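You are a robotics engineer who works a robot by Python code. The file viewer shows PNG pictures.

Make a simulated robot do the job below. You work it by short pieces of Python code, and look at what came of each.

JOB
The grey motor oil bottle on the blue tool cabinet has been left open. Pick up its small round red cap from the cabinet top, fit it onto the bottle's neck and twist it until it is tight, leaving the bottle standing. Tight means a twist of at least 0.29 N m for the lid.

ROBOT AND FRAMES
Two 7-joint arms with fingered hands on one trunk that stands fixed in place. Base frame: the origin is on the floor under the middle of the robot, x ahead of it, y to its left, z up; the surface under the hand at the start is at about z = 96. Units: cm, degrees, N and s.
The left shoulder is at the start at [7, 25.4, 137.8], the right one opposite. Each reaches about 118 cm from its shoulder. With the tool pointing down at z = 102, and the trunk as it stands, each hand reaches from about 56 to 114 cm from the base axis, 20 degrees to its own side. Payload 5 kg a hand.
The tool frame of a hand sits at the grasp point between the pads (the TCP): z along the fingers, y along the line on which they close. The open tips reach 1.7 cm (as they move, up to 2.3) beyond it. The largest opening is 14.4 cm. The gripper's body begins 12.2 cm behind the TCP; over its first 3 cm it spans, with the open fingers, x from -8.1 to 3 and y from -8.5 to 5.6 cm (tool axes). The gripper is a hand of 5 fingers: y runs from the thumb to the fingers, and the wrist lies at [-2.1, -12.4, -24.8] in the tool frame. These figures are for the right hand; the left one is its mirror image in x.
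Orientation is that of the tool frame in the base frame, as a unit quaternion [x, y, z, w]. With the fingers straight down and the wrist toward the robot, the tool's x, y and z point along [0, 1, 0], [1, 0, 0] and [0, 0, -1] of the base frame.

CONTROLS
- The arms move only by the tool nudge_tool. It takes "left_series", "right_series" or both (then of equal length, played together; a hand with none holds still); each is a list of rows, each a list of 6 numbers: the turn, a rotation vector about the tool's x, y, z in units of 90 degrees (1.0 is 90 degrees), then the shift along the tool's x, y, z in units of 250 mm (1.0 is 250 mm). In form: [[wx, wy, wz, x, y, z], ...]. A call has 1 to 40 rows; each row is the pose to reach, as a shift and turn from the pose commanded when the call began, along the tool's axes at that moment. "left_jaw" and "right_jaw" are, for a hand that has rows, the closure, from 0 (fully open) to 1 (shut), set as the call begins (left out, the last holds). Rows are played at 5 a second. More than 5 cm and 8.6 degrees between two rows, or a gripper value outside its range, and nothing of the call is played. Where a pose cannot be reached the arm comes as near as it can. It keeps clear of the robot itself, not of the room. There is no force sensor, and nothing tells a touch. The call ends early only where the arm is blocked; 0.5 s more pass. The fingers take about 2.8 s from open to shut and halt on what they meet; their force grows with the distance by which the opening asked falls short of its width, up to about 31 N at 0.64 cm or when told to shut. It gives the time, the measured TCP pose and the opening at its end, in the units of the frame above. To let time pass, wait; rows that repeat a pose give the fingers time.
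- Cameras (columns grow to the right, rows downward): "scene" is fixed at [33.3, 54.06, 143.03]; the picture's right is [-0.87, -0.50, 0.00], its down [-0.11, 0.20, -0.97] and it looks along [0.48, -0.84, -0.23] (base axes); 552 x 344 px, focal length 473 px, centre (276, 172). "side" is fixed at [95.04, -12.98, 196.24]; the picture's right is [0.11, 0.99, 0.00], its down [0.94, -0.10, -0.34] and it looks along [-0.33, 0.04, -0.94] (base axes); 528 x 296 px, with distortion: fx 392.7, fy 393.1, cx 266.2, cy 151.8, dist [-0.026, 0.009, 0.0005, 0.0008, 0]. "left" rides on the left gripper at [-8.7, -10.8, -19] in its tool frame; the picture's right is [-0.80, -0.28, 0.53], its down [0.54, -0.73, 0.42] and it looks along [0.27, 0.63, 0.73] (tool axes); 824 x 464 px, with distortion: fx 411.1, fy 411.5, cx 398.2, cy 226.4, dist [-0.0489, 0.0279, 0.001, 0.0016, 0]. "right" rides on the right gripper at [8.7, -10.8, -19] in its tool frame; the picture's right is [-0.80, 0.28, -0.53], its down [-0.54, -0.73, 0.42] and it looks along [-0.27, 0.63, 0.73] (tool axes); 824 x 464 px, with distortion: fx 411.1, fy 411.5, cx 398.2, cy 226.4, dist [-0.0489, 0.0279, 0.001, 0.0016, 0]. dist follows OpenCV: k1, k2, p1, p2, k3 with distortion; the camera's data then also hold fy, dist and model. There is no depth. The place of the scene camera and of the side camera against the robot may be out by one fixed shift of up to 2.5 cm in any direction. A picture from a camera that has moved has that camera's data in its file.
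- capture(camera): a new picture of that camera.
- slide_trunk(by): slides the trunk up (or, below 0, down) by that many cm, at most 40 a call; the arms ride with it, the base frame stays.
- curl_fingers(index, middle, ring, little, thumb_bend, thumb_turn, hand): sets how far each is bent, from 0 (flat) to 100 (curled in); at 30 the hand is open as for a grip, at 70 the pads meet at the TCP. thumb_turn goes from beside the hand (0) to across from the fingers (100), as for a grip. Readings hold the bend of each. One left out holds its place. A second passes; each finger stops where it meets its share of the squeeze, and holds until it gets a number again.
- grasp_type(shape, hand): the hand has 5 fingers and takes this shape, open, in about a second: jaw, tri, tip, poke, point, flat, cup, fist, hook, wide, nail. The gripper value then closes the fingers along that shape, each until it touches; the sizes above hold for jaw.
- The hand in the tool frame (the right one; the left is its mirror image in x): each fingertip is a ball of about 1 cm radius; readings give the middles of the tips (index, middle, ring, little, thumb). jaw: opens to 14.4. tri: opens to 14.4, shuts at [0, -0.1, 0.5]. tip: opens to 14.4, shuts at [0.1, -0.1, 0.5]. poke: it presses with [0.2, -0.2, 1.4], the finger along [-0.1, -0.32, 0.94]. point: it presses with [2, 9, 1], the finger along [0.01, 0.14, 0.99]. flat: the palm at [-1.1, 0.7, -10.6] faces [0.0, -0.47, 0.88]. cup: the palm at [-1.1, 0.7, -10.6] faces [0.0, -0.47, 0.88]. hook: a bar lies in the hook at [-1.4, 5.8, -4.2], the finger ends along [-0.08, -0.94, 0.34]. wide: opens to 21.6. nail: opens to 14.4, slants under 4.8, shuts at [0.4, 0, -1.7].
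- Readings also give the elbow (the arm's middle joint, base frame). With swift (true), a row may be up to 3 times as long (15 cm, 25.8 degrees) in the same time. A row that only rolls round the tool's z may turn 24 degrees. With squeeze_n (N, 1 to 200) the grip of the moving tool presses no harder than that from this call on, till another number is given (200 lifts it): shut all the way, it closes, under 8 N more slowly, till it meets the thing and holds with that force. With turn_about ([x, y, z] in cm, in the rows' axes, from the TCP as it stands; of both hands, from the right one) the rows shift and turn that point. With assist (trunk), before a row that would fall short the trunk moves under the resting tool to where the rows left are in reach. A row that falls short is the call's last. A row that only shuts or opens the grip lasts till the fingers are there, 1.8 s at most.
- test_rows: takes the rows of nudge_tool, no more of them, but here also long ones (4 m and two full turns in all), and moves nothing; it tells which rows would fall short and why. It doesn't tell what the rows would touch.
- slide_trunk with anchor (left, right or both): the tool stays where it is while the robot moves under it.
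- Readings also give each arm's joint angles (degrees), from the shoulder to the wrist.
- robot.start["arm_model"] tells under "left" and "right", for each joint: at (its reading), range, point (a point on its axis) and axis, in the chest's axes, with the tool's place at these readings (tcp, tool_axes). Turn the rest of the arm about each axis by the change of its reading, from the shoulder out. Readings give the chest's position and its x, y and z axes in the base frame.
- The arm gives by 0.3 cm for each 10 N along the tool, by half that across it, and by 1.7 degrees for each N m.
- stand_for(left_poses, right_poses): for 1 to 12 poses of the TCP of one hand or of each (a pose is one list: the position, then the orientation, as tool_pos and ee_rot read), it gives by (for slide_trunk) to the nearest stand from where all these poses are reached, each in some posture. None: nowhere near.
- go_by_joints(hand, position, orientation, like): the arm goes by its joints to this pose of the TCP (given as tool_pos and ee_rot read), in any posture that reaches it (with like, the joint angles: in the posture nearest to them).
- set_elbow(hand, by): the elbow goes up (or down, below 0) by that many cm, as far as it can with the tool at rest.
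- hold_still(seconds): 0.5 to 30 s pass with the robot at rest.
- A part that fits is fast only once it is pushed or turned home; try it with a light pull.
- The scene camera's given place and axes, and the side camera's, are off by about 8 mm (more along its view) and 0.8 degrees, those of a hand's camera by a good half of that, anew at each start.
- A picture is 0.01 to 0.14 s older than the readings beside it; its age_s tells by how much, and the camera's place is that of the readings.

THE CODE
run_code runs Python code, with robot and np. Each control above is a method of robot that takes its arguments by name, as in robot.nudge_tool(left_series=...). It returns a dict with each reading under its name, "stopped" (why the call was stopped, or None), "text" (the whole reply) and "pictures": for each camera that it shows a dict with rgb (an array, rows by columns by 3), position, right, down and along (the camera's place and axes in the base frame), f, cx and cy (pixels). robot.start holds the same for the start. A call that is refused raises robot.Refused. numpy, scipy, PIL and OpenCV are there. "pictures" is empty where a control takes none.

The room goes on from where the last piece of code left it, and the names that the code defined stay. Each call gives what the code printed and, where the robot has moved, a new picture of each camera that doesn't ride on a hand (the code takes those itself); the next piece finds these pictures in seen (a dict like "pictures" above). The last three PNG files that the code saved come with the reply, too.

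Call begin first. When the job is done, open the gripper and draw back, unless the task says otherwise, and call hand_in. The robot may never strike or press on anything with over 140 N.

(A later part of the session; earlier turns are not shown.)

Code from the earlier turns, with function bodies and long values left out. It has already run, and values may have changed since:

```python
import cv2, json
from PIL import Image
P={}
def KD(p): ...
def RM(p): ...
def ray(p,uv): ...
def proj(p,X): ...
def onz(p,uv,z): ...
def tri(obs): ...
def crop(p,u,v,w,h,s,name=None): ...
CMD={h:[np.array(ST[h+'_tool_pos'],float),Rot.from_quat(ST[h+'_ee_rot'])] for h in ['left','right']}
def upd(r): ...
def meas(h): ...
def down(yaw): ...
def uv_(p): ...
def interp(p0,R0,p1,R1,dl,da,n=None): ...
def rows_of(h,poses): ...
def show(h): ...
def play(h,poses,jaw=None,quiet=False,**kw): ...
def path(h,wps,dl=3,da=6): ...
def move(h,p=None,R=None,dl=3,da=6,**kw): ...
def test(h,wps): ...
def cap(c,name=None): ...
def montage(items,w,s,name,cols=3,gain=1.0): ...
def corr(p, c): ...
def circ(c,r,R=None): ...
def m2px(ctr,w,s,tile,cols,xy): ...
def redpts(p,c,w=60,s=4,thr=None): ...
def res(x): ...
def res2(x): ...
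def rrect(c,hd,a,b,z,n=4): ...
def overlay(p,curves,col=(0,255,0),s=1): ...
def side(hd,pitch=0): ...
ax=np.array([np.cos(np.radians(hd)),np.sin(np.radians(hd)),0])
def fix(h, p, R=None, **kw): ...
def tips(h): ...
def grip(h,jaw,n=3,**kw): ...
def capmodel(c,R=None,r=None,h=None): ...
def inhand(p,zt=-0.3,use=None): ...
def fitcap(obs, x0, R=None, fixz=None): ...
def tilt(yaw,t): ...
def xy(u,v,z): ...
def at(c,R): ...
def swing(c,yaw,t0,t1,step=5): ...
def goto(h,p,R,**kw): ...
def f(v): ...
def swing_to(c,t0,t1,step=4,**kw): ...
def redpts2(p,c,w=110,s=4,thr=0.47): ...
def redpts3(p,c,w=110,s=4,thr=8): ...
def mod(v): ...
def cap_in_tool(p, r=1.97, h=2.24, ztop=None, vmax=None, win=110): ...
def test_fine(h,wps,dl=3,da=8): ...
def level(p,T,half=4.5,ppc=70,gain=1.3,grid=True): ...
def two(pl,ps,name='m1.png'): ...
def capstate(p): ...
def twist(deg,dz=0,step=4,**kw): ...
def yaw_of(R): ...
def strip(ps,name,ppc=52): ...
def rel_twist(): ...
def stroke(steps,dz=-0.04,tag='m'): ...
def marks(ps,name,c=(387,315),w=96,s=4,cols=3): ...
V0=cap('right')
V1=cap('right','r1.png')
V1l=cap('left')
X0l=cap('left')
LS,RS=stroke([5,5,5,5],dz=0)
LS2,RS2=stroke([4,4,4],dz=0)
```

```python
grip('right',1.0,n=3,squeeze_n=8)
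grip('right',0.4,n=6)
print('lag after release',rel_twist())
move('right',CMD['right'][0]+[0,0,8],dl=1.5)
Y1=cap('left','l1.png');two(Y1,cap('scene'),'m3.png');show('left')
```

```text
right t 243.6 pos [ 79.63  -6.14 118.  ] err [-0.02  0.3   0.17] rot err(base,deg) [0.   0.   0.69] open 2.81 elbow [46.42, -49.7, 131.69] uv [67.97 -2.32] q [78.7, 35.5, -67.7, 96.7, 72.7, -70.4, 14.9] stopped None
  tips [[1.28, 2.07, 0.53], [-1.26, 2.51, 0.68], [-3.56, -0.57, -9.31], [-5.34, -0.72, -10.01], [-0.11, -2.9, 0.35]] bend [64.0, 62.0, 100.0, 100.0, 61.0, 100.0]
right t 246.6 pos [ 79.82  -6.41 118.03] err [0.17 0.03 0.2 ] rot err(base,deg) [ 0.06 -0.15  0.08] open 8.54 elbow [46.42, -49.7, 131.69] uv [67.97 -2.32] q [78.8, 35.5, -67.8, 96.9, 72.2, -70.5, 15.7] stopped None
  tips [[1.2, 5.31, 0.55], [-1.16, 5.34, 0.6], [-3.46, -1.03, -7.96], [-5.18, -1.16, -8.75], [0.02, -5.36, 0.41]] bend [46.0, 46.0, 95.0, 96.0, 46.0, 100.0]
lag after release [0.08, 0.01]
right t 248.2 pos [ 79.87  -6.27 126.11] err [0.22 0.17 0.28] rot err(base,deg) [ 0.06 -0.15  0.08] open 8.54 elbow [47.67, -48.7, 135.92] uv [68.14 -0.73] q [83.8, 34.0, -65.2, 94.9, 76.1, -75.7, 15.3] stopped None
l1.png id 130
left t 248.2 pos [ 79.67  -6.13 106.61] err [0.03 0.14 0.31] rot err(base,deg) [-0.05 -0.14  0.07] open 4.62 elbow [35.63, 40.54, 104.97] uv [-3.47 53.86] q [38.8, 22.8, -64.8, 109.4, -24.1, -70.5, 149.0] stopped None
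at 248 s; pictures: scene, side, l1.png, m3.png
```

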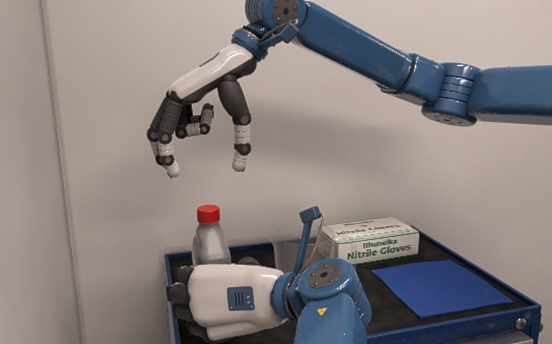

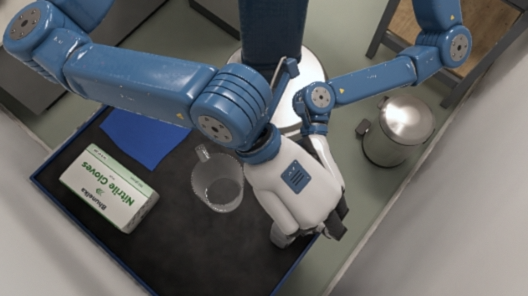

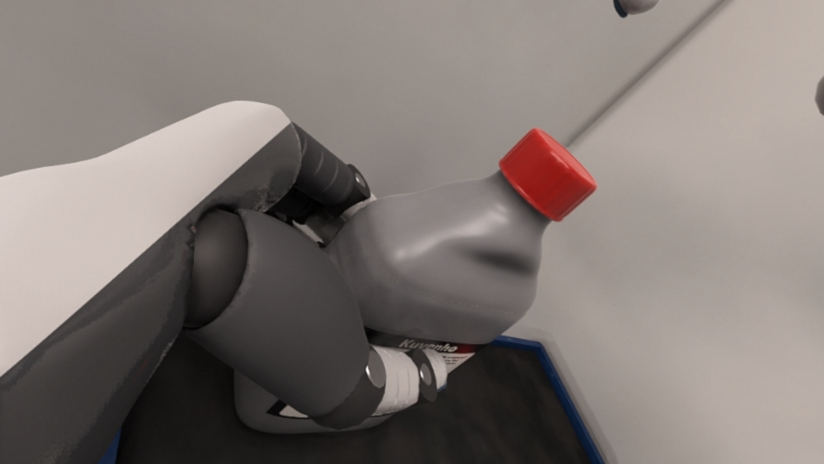

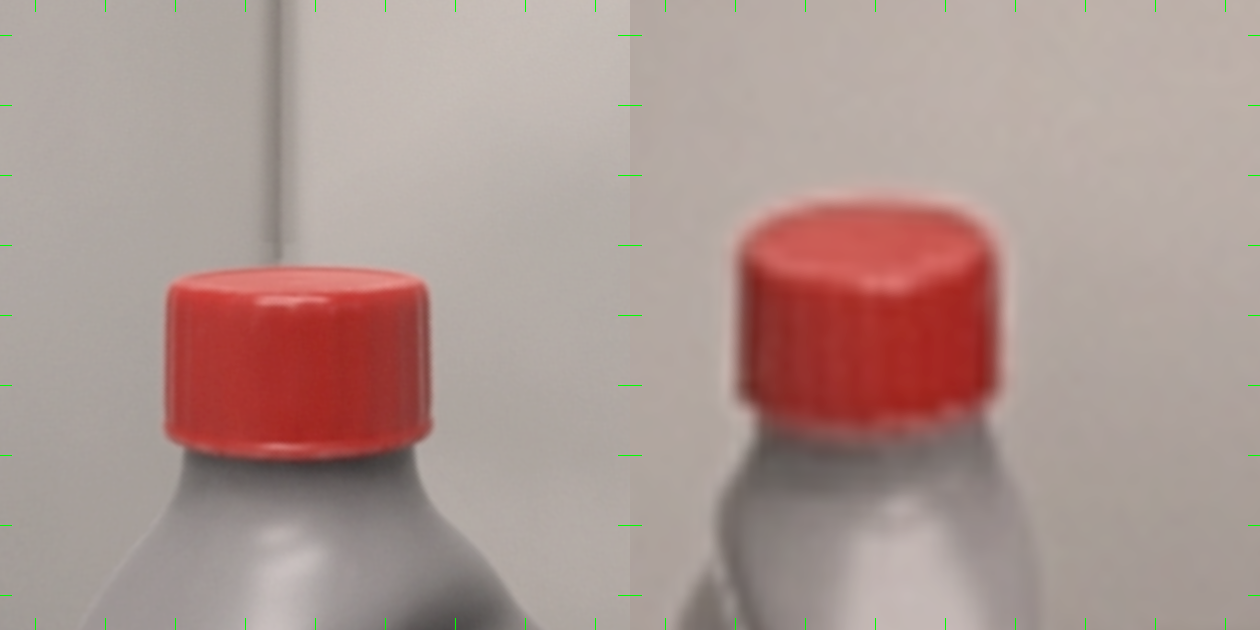

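```python
move('right',(72,-26,131),down(25),dl=2.5,da=4)
grip('left',1.0,n=3,squeeze_n=5)
grip('left',0.28,n=6)
move('left',CMD['left'][0]-13*ax,dl=1.5)
move('left',CMD['left'][0]-2*ax+[0,0,9],dl=2,jaw=0.0)
grip('right',0.0,n=4)
upd(robot.hold_still(seconds=1.5))
Z=cap('left','l1.png');Zs=cap('side');Zc=cap('scene');Zr=cap('right','r1.png')
Image.fromarray(cv2.resize(np.vstack([P['side']['rgb'],Zs['rgb']]),None,fx=1.8,fy=1.8,interpolation=cv2.INTER_CUBIC)).save('m1.png')
```

```text
right t 250.6 pos [ 72.13 -25.95 131.16] err [0.13 0.05 0.16] rot err(base,deg) [ 0.1  -0.06 -0.35] open 8.54 elbow [35.37, -62.8, 137.95] uv [ 69.42 -19.4 ] q [85.4, 56.4, -60.6, 110.4, 78.8, -81.9, 27.3] stopped None
left t 251.7 pos [ 79.68  -6.14 106.59] err [0.04 0.13 0.29] rot err(base,deg) [-0.08  0.04  0.02] open 4.87 elbow [36.05, 40.82, 105.2] uv [-3.37 54.36] q [38.8, 22.9, -64.7, 109.4, -23.9, -70.5, 149.0] stopped None
  tips [[-0.83, 3.41, 0.67], [1.56, 3.42, 0.64], [3.86, 3.42, -0.01], [6.18, 3.12, -1.62], [0.07, -3.95, 0.5]] bend [57.0, 56.0, 57.0, 60.0, 55.0, 100.0]
left t 254.5 pos [ 79.66  -6.15 106.59] err [0.02 0.12 0.29] rot err(base,deg) [-0.08  0.04  0.02] open 10.48 elbow [36.05, 40.82, 105.2] uv [-3.37 54.36] q [38.8, 22.9, -64.7, 109.4, -23.9, -70.5, 149.1] stopped None
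  tips [[-0.94, 6.17, 0.58], [1.58, 6.17, 0.59], [3.84, 6.18, 0.07], [5.99, 6.05, -1.82], [-0.02, -6.26, 0.42]] bend [41.0, 41.0, 41.0, 44.0, 41.0, 99.0]
left t 256.8 pos [ 69.87   2.61 106.7 ] err [-0.26  0.01  0.4 ] rot err(base,deg) [-0.05  0.03  0.17] open 10.49 elbow [28.75, 50.56, 105.07] uv [-15.42  56.08] q [31.2, 36.2, -64.2, 126.6, -26.1, -73.8, 150.7] stopped None
left t 258.3 pos [ 68.46   3.9  115.48] err [-0.21 -0.06  0.18] rot err(base,deg) [-0.05  0.03  0.17] open 13.79 elbow [31.66, 51.08, 107.46] uv [-13.73  58.51] q [36.1, 37.3, -60.6, 135.1, -17.5, -81.6, 144.9] stopped None
right t 261.3 pos [ 72.15 -25.85 131.16] err [0.15 0.15 0.16] rot err(base,deg) [ 0.    0.   -0.09] open 14.02 elbow [35.33, -62.56, 137.77] uv [ 69.22 -19.25] q [85.5, 56.3, -60.5, 110.1, 78.9, -82.1, 27.0] stopped None
  tips [[1.24, 7.73, 0.62], [-1.21, 8.19, 0.61], [-3.46, -1.03, -7.96], [-5.18, -1.16, -8.75], [0.04, -8.36, 0.26]] bend [31.0, 30.0, 95.0, 96.0, 25.0, 97.0]
l1.png id 132
r1.png id 135
at 264 s; pictures: scene, side, l1.png, r1.png, m1.png
```

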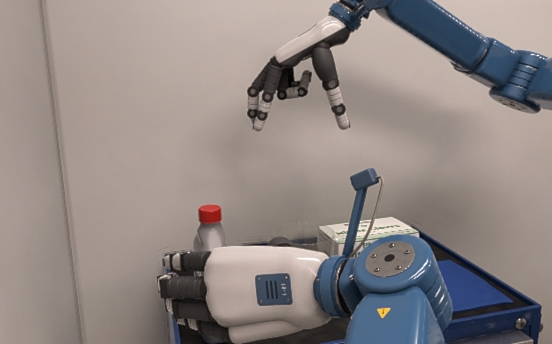

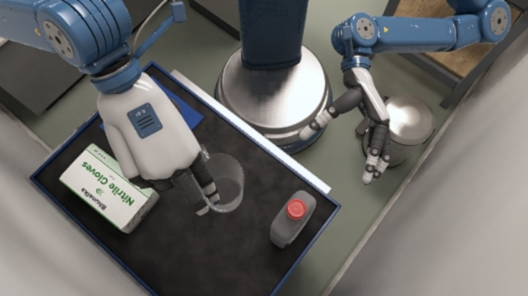

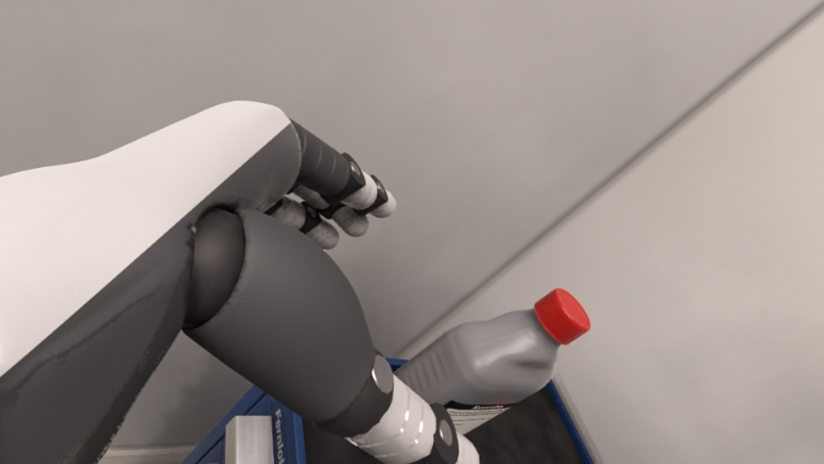

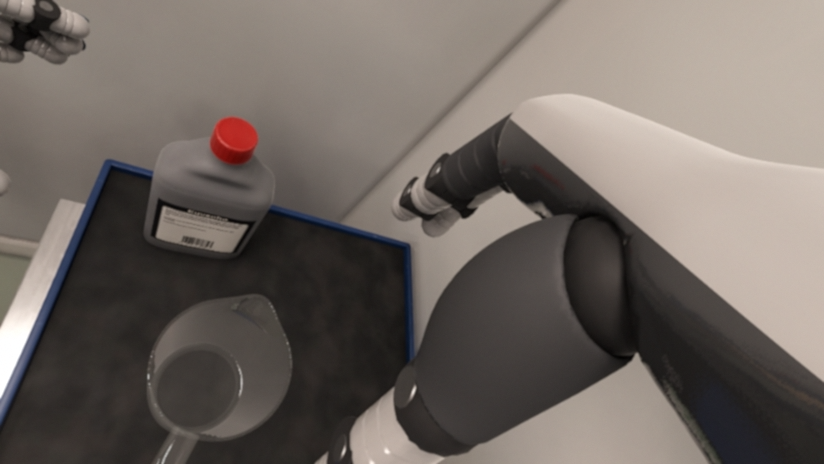

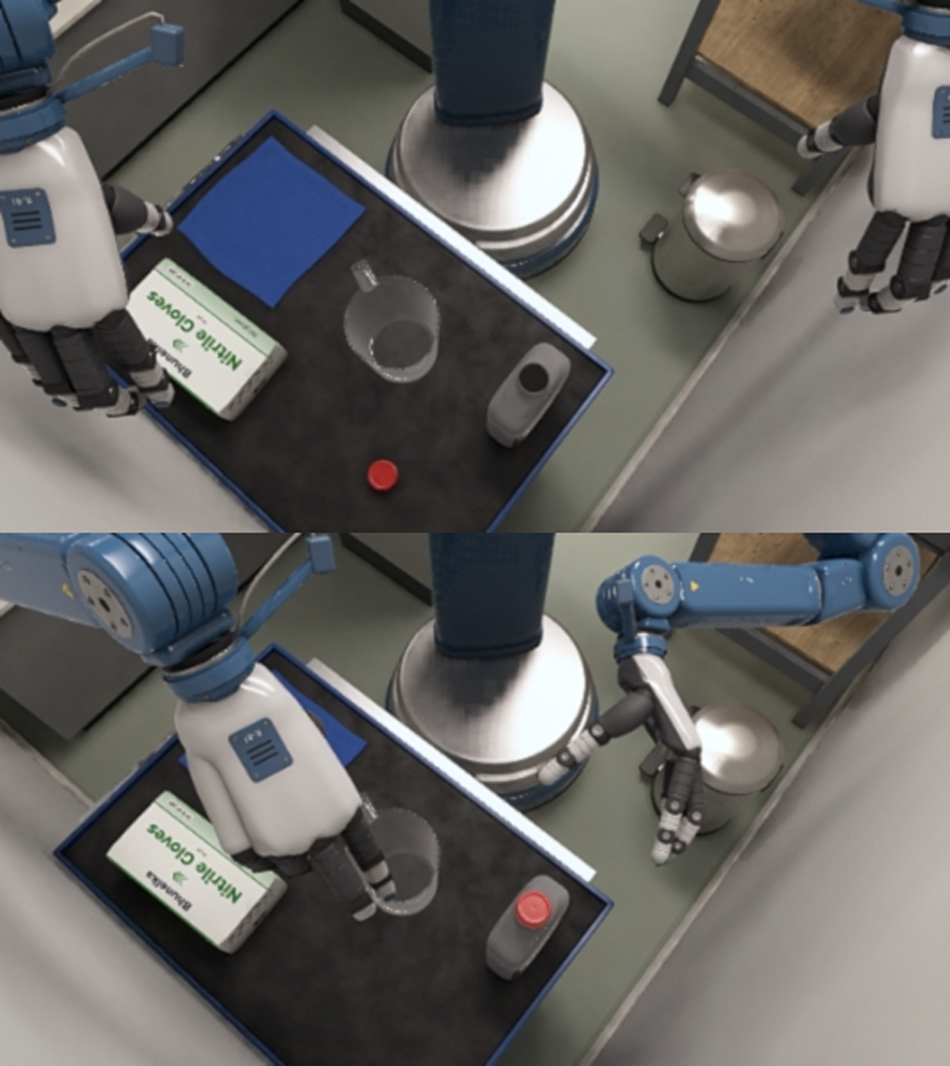

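Request:
hand_in()

```text
Handed in.
```

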